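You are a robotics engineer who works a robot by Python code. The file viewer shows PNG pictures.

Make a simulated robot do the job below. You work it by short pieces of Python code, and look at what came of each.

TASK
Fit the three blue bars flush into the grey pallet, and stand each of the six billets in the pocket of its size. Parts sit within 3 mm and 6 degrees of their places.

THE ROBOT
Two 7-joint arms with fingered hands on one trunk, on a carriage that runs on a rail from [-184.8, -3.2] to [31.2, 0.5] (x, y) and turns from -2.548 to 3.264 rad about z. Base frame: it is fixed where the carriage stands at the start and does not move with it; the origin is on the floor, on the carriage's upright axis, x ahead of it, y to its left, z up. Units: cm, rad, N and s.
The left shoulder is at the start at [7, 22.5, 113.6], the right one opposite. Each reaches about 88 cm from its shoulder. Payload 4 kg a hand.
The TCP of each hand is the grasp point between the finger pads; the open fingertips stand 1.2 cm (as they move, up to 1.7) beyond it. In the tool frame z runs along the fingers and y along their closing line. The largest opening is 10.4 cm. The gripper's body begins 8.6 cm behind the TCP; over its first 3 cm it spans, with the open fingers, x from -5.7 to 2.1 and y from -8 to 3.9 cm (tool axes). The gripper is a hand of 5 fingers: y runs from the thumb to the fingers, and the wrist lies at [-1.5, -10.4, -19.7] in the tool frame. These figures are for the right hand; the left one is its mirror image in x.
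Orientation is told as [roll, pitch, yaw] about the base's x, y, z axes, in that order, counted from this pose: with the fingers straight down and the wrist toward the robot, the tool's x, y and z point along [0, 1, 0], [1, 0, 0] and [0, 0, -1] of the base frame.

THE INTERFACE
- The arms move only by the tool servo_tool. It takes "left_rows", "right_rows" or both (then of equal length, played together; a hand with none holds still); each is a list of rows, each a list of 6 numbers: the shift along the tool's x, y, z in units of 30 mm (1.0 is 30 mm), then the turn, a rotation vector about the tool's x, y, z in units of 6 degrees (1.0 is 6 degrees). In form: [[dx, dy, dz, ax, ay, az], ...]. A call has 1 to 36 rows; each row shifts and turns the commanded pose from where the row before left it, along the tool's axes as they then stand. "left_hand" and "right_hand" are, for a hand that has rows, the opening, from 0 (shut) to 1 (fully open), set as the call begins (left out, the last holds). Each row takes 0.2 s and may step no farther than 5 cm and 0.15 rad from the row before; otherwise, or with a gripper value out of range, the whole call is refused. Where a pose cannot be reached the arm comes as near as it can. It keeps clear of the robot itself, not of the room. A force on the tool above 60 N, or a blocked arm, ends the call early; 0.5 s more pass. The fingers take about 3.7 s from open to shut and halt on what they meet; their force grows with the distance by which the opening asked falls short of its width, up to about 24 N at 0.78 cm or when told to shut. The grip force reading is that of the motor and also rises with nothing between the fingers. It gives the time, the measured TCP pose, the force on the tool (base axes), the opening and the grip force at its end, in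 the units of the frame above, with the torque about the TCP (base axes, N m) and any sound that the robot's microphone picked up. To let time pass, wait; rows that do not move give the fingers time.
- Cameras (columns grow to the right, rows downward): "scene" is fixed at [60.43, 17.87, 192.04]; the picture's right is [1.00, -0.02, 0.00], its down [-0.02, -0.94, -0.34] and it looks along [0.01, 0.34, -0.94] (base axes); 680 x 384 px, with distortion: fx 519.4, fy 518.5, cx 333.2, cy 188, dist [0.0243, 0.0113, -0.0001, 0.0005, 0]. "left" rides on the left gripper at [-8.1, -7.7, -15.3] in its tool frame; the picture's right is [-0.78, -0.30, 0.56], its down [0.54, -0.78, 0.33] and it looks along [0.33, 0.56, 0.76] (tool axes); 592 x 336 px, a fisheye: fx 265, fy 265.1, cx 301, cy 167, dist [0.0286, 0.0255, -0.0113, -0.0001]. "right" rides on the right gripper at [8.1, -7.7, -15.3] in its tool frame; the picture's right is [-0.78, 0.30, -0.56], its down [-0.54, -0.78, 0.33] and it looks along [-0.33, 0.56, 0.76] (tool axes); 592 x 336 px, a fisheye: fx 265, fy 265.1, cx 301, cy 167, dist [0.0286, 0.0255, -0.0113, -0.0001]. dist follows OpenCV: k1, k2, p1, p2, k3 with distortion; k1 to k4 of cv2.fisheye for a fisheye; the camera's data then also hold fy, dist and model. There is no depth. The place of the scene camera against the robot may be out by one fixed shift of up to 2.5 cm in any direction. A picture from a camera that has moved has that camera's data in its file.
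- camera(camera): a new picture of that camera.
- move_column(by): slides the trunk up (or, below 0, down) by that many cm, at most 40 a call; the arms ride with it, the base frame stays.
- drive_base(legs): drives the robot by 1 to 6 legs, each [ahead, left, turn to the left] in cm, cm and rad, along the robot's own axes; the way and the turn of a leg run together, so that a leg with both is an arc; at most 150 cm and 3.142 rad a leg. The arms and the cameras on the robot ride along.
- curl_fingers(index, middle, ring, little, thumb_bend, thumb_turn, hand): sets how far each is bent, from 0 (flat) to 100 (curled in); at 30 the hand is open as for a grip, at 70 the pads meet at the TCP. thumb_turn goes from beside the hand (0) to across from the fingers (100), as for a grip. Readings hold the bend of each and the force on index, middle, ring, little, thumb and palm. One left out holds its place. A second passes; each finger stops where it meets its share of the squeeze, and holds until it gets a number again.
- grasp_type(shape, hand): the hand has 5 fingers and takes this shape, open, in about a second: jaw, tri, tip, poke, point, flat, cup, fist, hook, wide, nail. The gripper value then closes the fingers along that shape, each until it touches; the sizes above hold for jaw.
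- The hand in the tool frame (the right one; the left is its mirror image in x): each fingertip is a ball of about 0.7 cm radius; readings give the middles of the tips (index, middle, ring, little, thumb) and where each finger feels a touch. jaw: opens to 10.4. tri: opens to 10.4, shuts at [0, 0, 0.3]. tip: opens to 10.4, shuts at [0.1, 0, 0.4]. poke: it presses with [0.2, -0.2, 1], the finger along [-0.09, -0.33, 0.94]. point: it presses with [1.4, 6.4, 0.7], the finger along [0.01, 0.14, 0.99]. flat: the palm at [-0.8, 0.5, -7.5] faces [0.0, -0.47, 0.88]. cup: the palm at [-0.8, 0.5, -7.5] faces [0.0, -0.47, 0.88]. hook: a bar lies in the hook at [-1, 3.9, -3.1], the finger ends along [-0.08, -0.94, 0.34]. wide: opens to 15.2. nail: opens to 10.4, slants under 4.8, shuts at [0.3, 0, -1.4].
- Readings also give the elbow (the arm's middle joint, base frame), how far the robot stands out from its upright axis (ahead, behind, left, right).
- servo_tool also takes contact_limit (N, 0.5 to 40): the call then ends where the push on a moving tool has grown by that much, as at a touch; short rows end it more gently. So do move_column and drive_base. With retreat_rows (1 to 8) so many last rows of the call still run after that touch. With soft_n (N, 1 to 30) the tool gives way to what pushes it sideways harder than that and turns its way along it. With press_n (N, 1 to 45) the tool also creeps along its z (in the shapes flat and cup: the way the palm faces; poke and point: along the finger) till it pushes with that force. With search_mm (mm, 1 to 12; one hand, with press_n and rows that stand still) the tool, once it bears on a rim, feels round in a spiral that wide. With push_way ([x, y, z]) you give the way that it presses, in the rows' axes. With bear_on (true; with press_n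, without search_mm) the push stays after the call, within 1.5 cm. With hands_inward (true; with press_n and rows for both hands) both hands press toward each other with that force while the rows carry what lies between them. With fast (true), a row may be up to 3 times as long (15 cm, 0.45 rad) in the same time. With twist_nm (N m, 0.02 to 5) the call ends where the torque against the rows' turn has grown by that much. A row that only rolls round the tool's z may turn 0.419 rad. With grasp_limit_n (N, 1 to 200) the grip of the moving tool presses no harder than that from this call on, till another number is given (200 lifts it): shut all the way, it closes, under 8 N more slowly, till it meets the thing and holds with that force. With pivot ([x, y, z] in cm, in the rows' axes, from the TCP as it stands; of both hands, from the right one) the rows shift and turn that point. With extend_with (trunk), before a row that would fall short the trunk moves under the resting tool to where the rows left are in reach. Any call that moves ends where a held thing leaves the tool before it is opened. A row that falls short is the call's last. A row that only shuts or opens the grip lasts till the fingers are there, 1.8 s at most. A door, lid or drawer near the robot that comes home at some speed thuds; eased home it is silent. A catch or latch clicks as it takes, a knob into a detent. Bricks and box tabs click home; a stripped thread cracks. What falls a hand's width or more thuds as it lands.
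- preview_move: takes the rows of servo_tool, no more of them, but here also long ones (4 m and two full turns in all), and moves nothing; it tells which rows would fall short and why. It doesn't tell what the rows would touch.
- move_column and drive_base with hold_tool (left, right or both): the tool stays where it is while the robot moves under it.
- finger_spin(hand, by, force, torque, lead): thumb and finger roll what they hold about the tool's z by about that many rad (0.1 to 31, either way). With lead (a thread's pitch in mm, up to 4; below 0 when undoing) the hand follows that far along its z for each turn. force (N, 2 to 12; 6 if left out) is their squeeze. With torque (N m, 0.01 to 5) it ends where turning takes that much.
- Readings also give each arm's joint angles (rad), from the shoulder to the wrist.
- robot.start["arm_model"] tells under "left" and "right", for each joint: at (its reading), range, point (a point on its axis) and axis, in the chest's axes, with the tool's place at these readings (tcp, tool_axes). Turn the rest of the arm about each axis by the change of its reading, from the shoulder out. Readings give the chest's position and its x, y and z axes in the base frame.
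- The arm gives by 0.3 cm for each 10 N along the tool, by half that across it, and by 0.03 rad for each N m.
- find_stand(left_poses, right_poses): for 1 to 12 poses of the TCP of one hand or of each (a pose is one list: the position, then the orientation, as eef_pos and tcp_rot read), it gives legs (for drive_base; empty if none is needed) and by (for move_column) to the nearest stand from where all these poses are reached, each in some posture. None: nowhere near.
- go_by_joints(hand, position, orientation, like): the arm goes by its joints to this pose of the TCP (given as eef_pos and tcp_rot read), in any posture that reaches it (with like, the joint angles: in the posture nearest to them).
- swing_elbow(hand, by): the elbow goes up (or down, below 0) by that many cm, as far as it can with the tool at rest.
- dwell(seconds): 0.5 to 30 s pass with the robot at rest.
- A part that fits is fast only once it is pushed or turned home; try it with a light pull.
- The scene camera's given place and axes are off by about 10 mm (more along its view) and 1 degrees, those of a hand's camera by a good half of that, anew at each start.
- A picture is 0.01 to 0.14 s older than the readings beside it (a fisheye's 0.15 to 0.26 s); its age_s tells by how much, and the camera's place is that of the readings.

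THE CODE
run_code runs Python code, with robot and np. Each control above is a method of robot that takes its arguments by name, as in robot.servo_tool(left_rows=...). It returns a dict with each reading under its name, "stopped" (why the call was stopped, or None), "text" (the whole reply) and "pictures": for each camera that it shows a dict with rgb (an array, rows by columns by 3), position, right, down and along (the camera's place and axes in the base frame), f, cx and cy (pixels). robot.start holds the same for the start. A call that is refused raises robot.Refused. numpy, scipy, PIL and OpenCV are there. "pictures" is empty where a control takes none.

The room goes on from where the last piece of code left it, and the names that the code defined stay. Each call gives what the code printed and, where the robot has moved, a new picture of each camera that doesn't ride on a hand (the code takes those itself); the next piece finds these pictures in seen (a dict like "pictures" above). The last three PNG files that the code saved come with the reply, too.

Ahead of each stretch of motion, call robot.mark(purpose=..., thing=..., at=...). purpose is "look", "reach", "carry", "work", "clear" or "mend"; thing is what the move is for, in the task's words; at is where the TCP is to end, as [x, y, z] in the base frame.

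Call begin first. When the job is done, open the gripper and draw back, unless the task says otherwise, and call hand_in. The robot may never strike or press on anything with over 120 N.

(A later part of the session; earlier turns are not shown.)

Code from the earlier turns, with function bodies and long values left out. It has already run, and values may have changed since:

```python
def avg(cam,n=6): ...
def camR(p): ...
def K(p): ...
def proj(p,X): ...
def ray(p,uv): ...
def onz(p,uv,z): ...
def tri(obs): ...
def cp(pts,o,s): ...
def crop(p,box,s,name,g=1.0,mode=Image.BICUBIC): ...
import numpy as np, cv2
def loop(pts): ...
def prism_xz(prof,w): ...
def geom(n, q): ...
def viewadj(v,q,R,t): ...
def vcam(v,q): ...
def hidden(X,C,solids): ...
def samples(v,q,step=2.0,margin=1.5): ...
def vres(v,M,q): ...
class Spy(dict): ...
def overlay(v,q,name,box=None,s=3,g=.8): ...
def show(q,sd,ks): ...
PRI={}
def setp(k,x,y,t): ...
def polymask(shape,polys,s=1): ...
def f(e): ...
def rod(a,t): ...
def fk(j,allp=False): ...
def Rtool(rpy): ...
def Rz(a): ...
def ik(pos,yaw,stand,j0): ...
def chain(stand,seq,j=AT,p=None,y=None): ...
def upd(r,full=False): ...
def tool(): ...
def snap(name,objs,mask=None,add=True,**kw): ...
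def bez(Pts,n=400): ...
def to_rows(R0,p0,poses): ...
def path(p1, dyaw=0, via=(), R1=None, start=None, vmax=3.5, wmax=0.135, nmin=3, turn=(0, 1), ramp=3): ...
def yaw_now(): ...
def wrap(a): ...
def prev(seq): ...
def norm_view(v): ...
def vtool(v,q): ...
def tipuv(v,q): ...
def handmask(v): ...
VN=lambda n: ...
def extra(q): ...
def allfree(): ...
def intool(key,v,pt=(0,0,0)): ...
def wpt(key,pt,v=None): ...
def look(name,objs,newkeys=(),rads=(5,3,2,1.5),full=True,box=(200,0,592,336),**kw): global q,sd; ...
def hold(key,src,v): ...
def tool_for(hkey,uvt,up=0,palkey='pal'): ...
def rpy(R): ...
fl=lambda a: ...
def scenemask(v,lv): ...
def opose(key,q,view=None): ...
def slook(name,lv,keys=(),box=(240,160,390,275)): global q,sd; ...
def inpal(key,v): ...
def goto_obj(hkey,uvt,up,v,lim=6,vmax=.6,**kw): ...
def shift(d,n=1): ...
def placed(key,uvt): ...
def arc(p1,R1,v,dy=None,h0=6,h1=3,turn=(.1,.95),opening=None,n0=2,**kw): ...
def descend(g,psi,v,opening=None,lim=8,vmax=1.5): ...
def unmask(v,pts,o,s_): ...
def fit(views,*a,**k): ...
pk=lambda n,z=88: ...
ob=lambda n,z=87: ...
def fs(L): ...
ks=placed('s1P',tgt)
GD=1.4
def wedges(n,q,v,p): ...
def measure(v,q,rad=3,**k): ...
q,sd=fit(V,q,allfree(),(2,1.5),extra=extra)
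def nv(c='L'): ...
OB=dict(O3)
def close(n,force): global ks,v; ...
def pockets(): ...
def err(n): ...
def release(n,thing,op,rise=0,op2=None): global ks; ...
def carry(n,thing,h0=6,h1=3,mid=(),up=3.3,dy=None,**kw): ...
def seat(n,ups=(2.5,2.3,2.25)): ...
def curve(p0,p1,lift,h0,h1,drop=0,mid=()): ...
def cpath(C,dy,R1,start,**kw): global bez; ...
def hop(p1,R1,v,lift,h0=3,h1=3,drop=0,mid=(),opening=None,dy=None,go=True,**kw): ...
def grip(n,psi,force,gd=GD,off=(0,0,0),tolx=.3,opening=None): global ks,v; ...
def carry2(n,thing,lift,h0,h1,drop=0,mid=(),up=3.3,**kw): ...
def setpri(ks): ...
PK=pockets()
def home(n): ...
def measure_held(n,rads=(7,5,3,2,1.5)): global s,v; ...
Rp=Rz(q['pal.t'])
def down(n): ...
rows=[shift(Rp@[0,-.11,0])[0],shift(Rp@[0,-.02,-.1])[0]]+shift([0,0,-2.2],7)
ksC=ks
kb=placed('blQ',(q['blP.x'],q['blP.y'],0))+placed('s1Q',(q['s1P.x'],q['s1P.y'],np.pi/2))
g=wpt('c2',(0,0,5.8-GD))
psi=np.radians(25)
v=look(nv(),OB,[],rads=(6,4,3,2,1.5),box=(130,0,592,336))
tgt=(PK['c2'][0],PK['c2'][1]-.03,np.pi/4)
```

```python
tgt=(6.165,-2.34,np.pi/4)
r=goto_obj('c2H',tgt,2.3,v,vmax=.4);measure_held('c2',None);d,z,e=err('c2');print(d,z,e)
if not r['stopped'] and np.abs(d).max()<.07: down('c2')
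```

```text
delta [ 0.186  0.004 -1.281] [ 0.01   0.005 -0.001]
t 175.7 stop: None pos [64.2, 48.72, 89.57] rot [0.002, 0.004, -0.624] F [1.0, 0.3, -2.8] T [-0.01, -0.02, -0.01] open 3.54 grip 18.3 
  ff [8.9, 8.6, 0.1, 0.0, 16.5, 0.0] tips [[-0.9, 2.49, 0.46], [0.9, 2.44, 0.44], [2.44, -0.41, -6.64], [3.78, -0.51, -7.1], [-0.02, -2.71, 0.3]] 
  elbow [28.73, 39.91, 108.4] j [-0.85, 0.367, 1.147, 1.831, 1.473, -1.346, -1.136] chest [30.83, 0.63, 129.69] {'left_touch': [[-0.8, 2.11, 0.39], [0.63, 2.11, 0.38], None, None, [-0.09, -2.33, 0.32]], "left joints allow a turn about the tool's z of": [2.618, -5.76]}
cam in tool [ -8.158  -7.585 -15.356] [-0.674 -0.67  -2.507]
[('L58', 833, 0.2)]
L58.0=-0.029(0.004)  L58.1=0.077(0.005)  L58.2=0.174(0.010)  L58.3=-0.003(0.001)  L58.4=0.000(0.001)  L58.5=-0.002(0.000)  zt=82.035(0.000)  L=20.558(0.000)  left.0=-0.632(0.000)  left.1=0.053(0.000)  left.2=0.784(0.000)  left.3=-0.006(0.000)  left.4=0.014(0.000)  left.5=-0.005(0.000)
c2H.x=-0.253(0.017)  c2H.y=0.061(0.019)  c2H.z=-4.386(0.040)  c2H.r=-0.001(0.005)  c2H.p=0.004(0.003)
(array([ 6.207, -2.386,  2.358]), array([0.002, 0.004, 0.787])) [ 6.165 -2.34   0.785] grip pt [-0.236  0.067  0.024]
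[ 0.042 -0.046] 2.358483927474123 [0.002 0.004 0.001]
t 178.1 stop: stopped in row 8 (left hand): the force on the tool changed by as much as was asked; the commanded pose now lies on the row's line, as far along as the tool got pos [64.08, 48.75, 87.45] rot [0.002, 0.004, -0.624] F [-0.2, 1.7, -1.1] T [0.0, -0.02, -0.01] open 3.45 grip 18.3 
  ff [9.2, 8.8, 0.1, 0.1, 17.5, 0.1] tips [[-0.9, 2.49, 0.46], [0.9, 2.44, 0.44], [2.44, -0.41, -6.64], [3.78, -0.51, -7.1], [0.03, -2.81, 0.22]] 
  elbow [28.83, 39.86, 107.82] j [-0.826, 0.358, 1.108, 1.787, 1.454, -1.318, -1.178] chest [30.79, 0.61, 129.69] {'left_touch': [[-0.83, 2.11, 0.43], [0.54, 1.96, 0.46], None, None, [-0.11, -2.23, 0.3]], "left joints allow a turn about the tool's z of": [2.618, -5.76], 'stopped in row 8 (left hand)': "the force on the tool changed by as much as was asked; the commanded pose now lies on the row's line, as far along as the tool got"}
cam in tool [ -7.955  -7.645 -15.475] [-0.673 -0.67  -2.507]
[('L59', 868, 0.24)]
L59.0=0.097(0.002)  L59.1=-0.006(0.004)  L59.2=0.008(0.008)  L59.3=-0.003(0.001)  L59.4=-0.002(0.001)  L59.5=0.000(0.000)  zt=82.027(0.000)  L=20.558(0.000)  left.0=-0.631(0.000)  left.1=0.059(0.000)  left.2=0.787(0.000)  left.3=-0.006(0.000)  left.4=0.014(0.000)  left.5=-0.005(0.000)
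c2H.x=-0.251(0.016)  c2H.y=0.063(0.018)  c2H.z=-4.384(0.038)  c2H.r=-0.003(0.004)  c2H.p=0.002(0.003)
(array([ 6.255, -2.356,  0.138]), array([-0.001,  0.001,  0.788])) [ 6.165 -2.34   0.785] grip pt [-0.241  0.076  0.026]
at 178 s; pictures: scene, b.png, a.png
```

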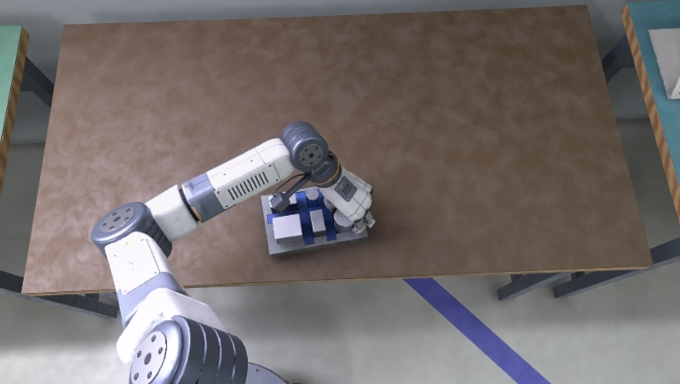

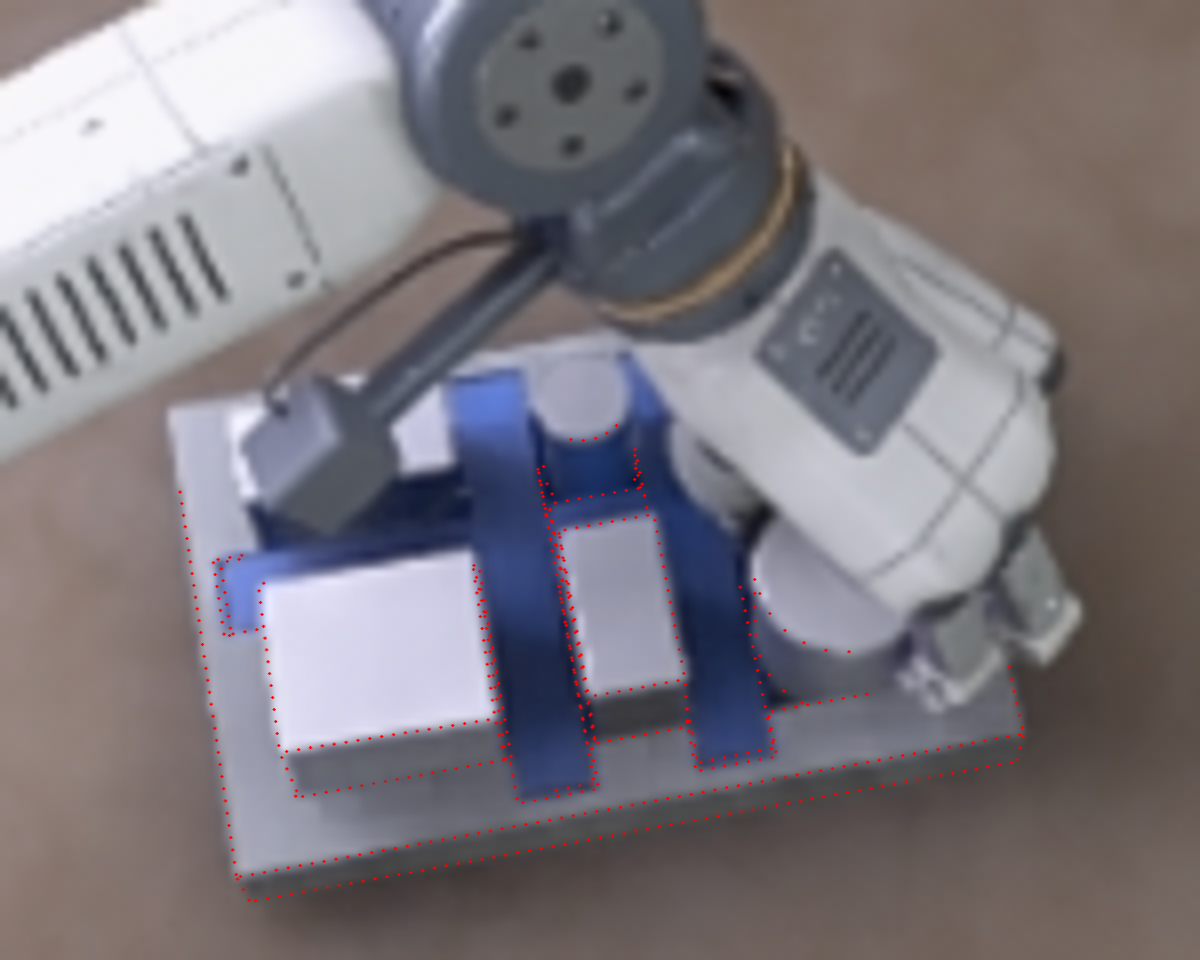

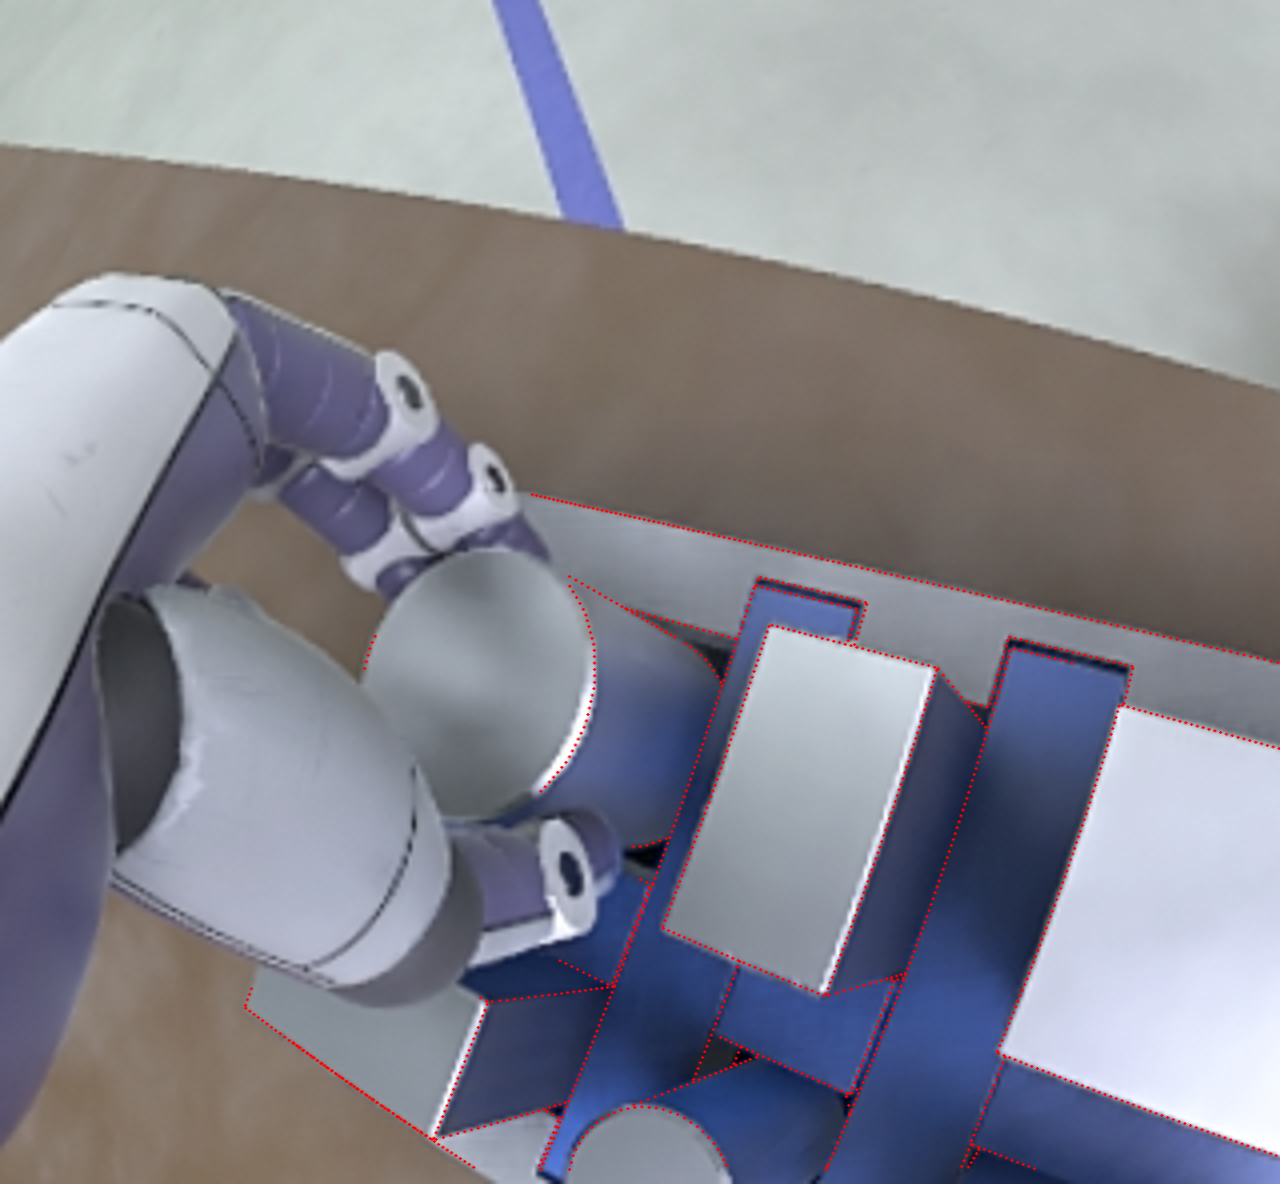

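```python
release('c2','thick round billet',.51);setpri(ks)
end=np.array([40,55,103.]);robot.mark(purpose='clear',thing='grey pallet',at=fl(end))
upd(robot.servo_tool(left_rows=[shift([0,0,d])[0] for d in(.6,1.2,1.5,1.3)]))
hop(end,Rtool([0,0,-.6]),None,0,5,0,opening=1.0)
v=look(nv(),OB,[],rads=(6,4,3,2,1.5),box=(130,0,592,336),full=False)
s=dict(name='SF',cam='scene',pic=avg('scene',6),objs=None,lv=v);s['mask']=scenemask(s,v)
OF={'pal':'palF'};kf=[]
for c in 'xyt': q['palF.'+c]=q['pal.'+c];kf.append('palF.'+c)
for n,k in OB.items():
    if n!='pal':
        kk=placed(n+'F',(q[k+'.x'],q[k+'.y'],q[k+'.t']));OF[n]=n+'F';kf+=kk[:-1] if n[0]=='c' else kk
v['objs']=s['objs']=OF
q,sd=fit([v,s],q,kf+[v['name']+'.%d'%i for i in range(6)],(2,1.5,1.5));show(q,sd,['pal.x','pal.y','pal.t']+kf[:3])
ideal={**PK,'bl':(0,q['v1']),'s2':(q['u1'],0),'s1':(q['u2'],0)}
for n in ideal:
    x,e=inpal(n+'F',v);print(n,'mm',((x-[*ideal[n],0])*10).round(1),'sd',[round(10*sd[n+'F.'+c],1) for c in 'xyz'],'deg',np.degrees(e).round(1))
crop(v['pic'],(280,40,460,220),6,'a.png',.8);crop(s['pic'],(245,165,385,265),8,'b.png',.8);overlay(v,q,'c.png',(280,40,460,220),6)
```

```text
t 179.4 stop: None pos [64.08, 48.74, 87.45] rot [0.002, 0.004, -0.624] F [-0.2, 0.2, 0.3] T [-0.01, -0.02, -0.02] open 5.31 grip 0.0 
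  ff [0.0, 0.1, 0.0, 0.0, 0.1, 0.0] tips [[-0.93, 3.46, 0.39], [0.91, 3.42, 0.36], [2.55, -0.68, -5.8], [3.75, -0.81, -6.38], [0.07, -3.51, 0.32]] 
  elbow [28.83, 39.86, 107.82] j [-0.827, 0.358, 1.108, 1.787, 1.454, -1.318, -1.178] chest [30.81, 0.6, 129.69] {'left_mean force': [-0.12, -0.03, -0.37], 'right_mean force': [-0.09, -0.33, -0.03], "left joints allow a turn about the tool's z of": [2.618, -5.76]}
t 180.7 stop: None pos [64.1, 48.68, 92.13] rot [0.004, 0.004, -0.624] F [-0.7, 0.2, 0.6] T [0.03, 0.0, -0.01] open 5.31 grip 0.0 
  ff [0.0, 0.2, 0.0, 0.0, 0.0, 0.0] tips [[-0.93, 3.46, 0.39], [0.91, 3.42, 0.36], [2.44, -0.7, -5.51], [3.62, -0.81, -6.24], [0.07, -3.51, 0.32]] 
  elbow [28.38, 40.74, 109.03] j [-0.874, 0.382, 1.19, 1.876, 1.499, -1.374, -1.089] chest [30.8, 0.6, 129.69] {"left joints allow a turn about the tool's z of": [2.618, -5.76]}
10 [ 40.  55. 103.] 0.02 every row is in reach
t 183.2 stop: None pos [40.0, 55.09, 103.05] rot [0.002, -0.001, -0.604] F [0.2, -0.1, -0.4] T [0.0, 0.0, -0.03] open 9.55 grip 0.0 
  ff [0.0, 0.0, 0.0, 0.0, 0.0, 0.0] tips [[-0.91, 5.86, 0.25], [0.9, 5.91, 0.41], [2.44, -0.7, -5.51], [3.62, -0.81, -6.24], [0.1, -5.95, 0.12]] 
  elbow [18.17, 34.28, 114.88] j [-1.105, 0.084, 1.751, 1.754, 1.81, -1.841, -1.466] chest [30.69, 0.56, 129.64] {"left joints allow a turn about the tool's z of": [0.349, -1.222]}
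cam in tool [ -7.97   -7.513 -15.333] [-0.671 -0.671 -2.507]
[('L60', 341, 0.19)]
L60.0=0.095(0.039)  L60.1=-0.066(0.038)  L60.2=0.035(0.047)  L60.3=0.001(0.002)  L60.4=0.000(0.002)  L60.5=0.000(0.001)  zt=82.023(0.000)  L=20.560(0.000)  left.0=-0.630(0.000)  left.1=0.062(0.000)  left.2=0.791(0.000)  left.3=-0.006(0.000)  left.4=0.014(0.000)  left.5=-0.005(0.000)
[('L60', 345, 0.14), ('SF', 411, 0.12)]
pal.x=57.486(0.000)  pal.y=49.969(0.000)  pal.t=0.158(0.000)  palF.x=57.487(0.013)  palF.y=49.965(0.010)  palF.t=0.158(0.001)
A mm [0.5 0.6 0.6] sd [np.float64(0.8), np.float64(1.1), np.float64(0.6)] deg [-0.  -1.2  0.1]
c1 mm [ 0.5 -0.   0.7] sd [np.float64(3.5), np.float64(1.7), np.float64(1.3)] deg [  0.4   0.1 135. ]
C mm [ 0.3  0.8 -1.2] sd [np.float64(2.3), np.float64(1.4), np.float64(4.6)] deg [ 2.4 -1.1 -0.6]
B mm [0.2 0.1 1. ] sd [np.float64(0.7), np.float64(0.8), np.float64(0.5)] deg [ 0.3 -0.5 -1. ]
D mm [1.4 1.  1.1] sd [np.float64(2.1), np.float64(2.4), np.float64(1.3)] deg [-0.7 -0.9 89.7]
c2 mm [ 0.4  0.1 -4.9] sd [np.float64(7.6), np.float64(8.8), np.float64(15.3)] deg [-0.5  1.2 45. ]
bl mm [ 0.5 -1.   1.9] sd [np.float64(1.1), np.float64(1.8), np.float64(2.1)] deg [ 0.  -0.6 -0.4]
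s2 mm [-0.6  0.1  1.2] sd [np.float64(1.4), np.float64(20.0), np.float64(1.2)] deg [ 1.2  0.8 89.8]
s1 mm [ 0.3  2.2 -0.9] sd [np.float64(1.0), np.float64(2.2), np.float64(5.9)] deg [-1.4 -2.4 90.8]
at 184 s; pictures: scene, a.png, b.png, c.png
```

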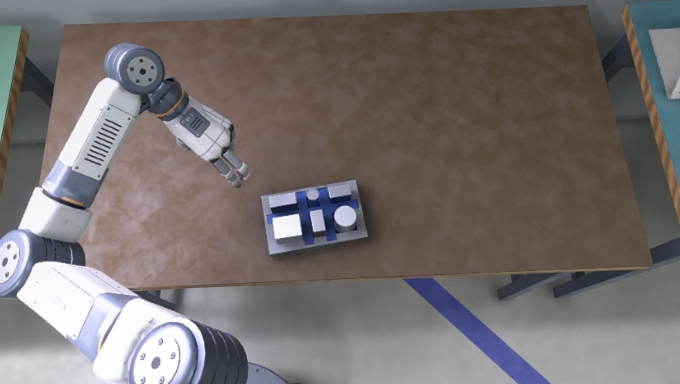

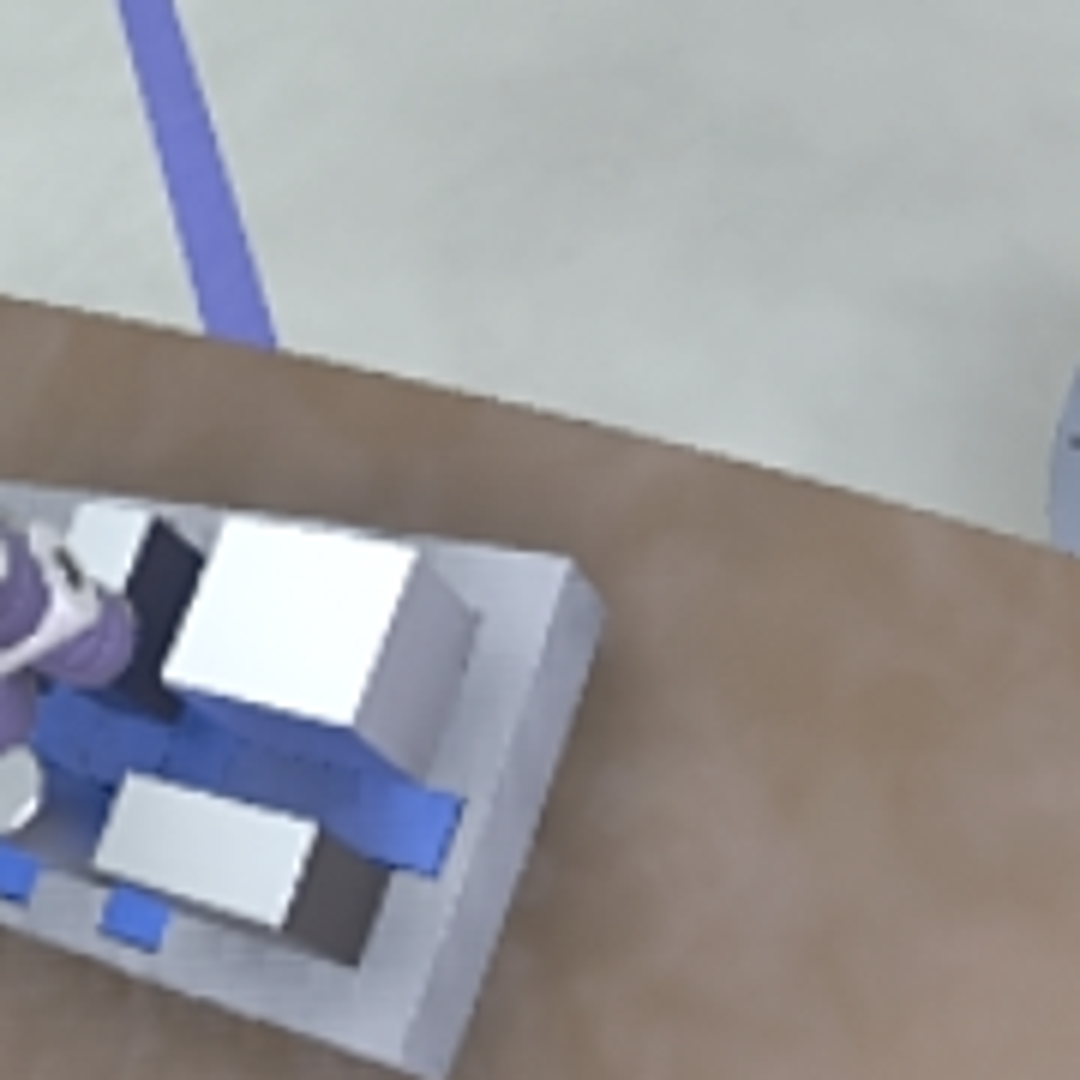

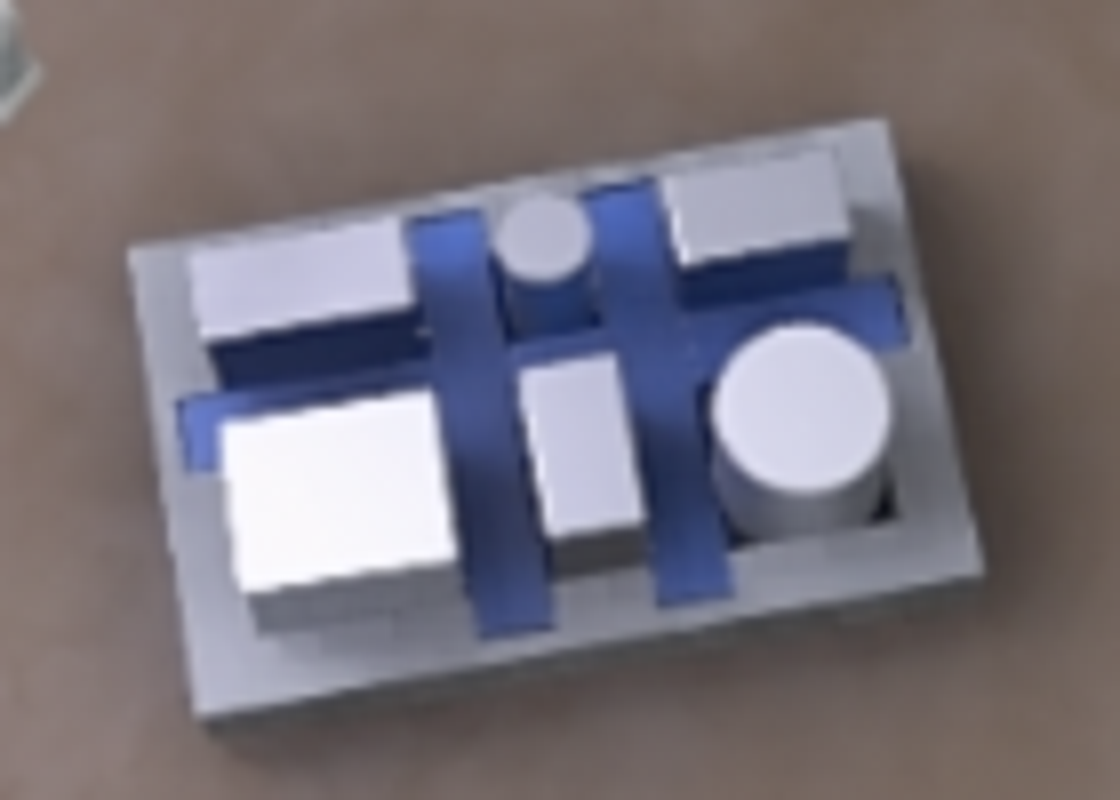

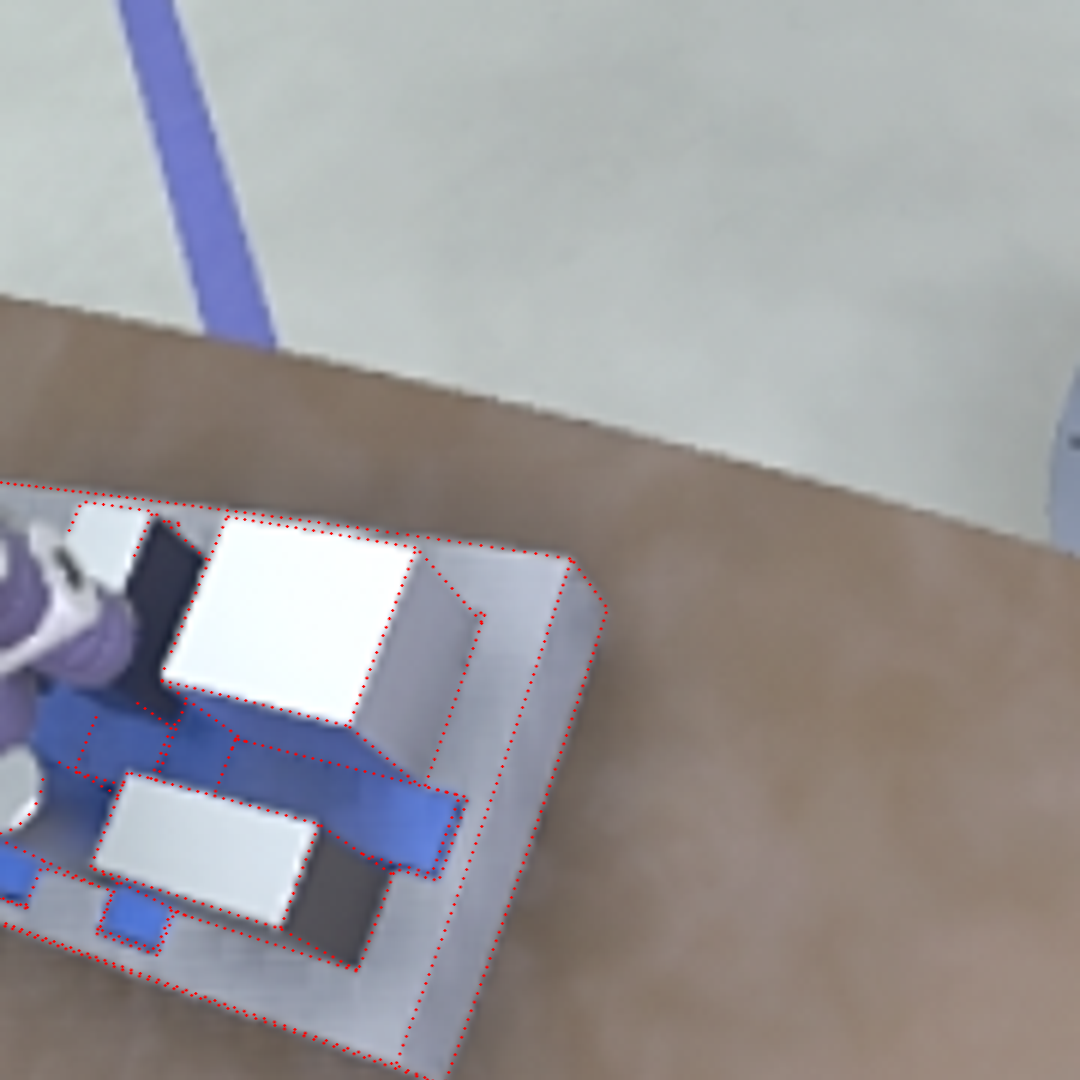

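Request:
hand_in()

```text
Handed in.
```

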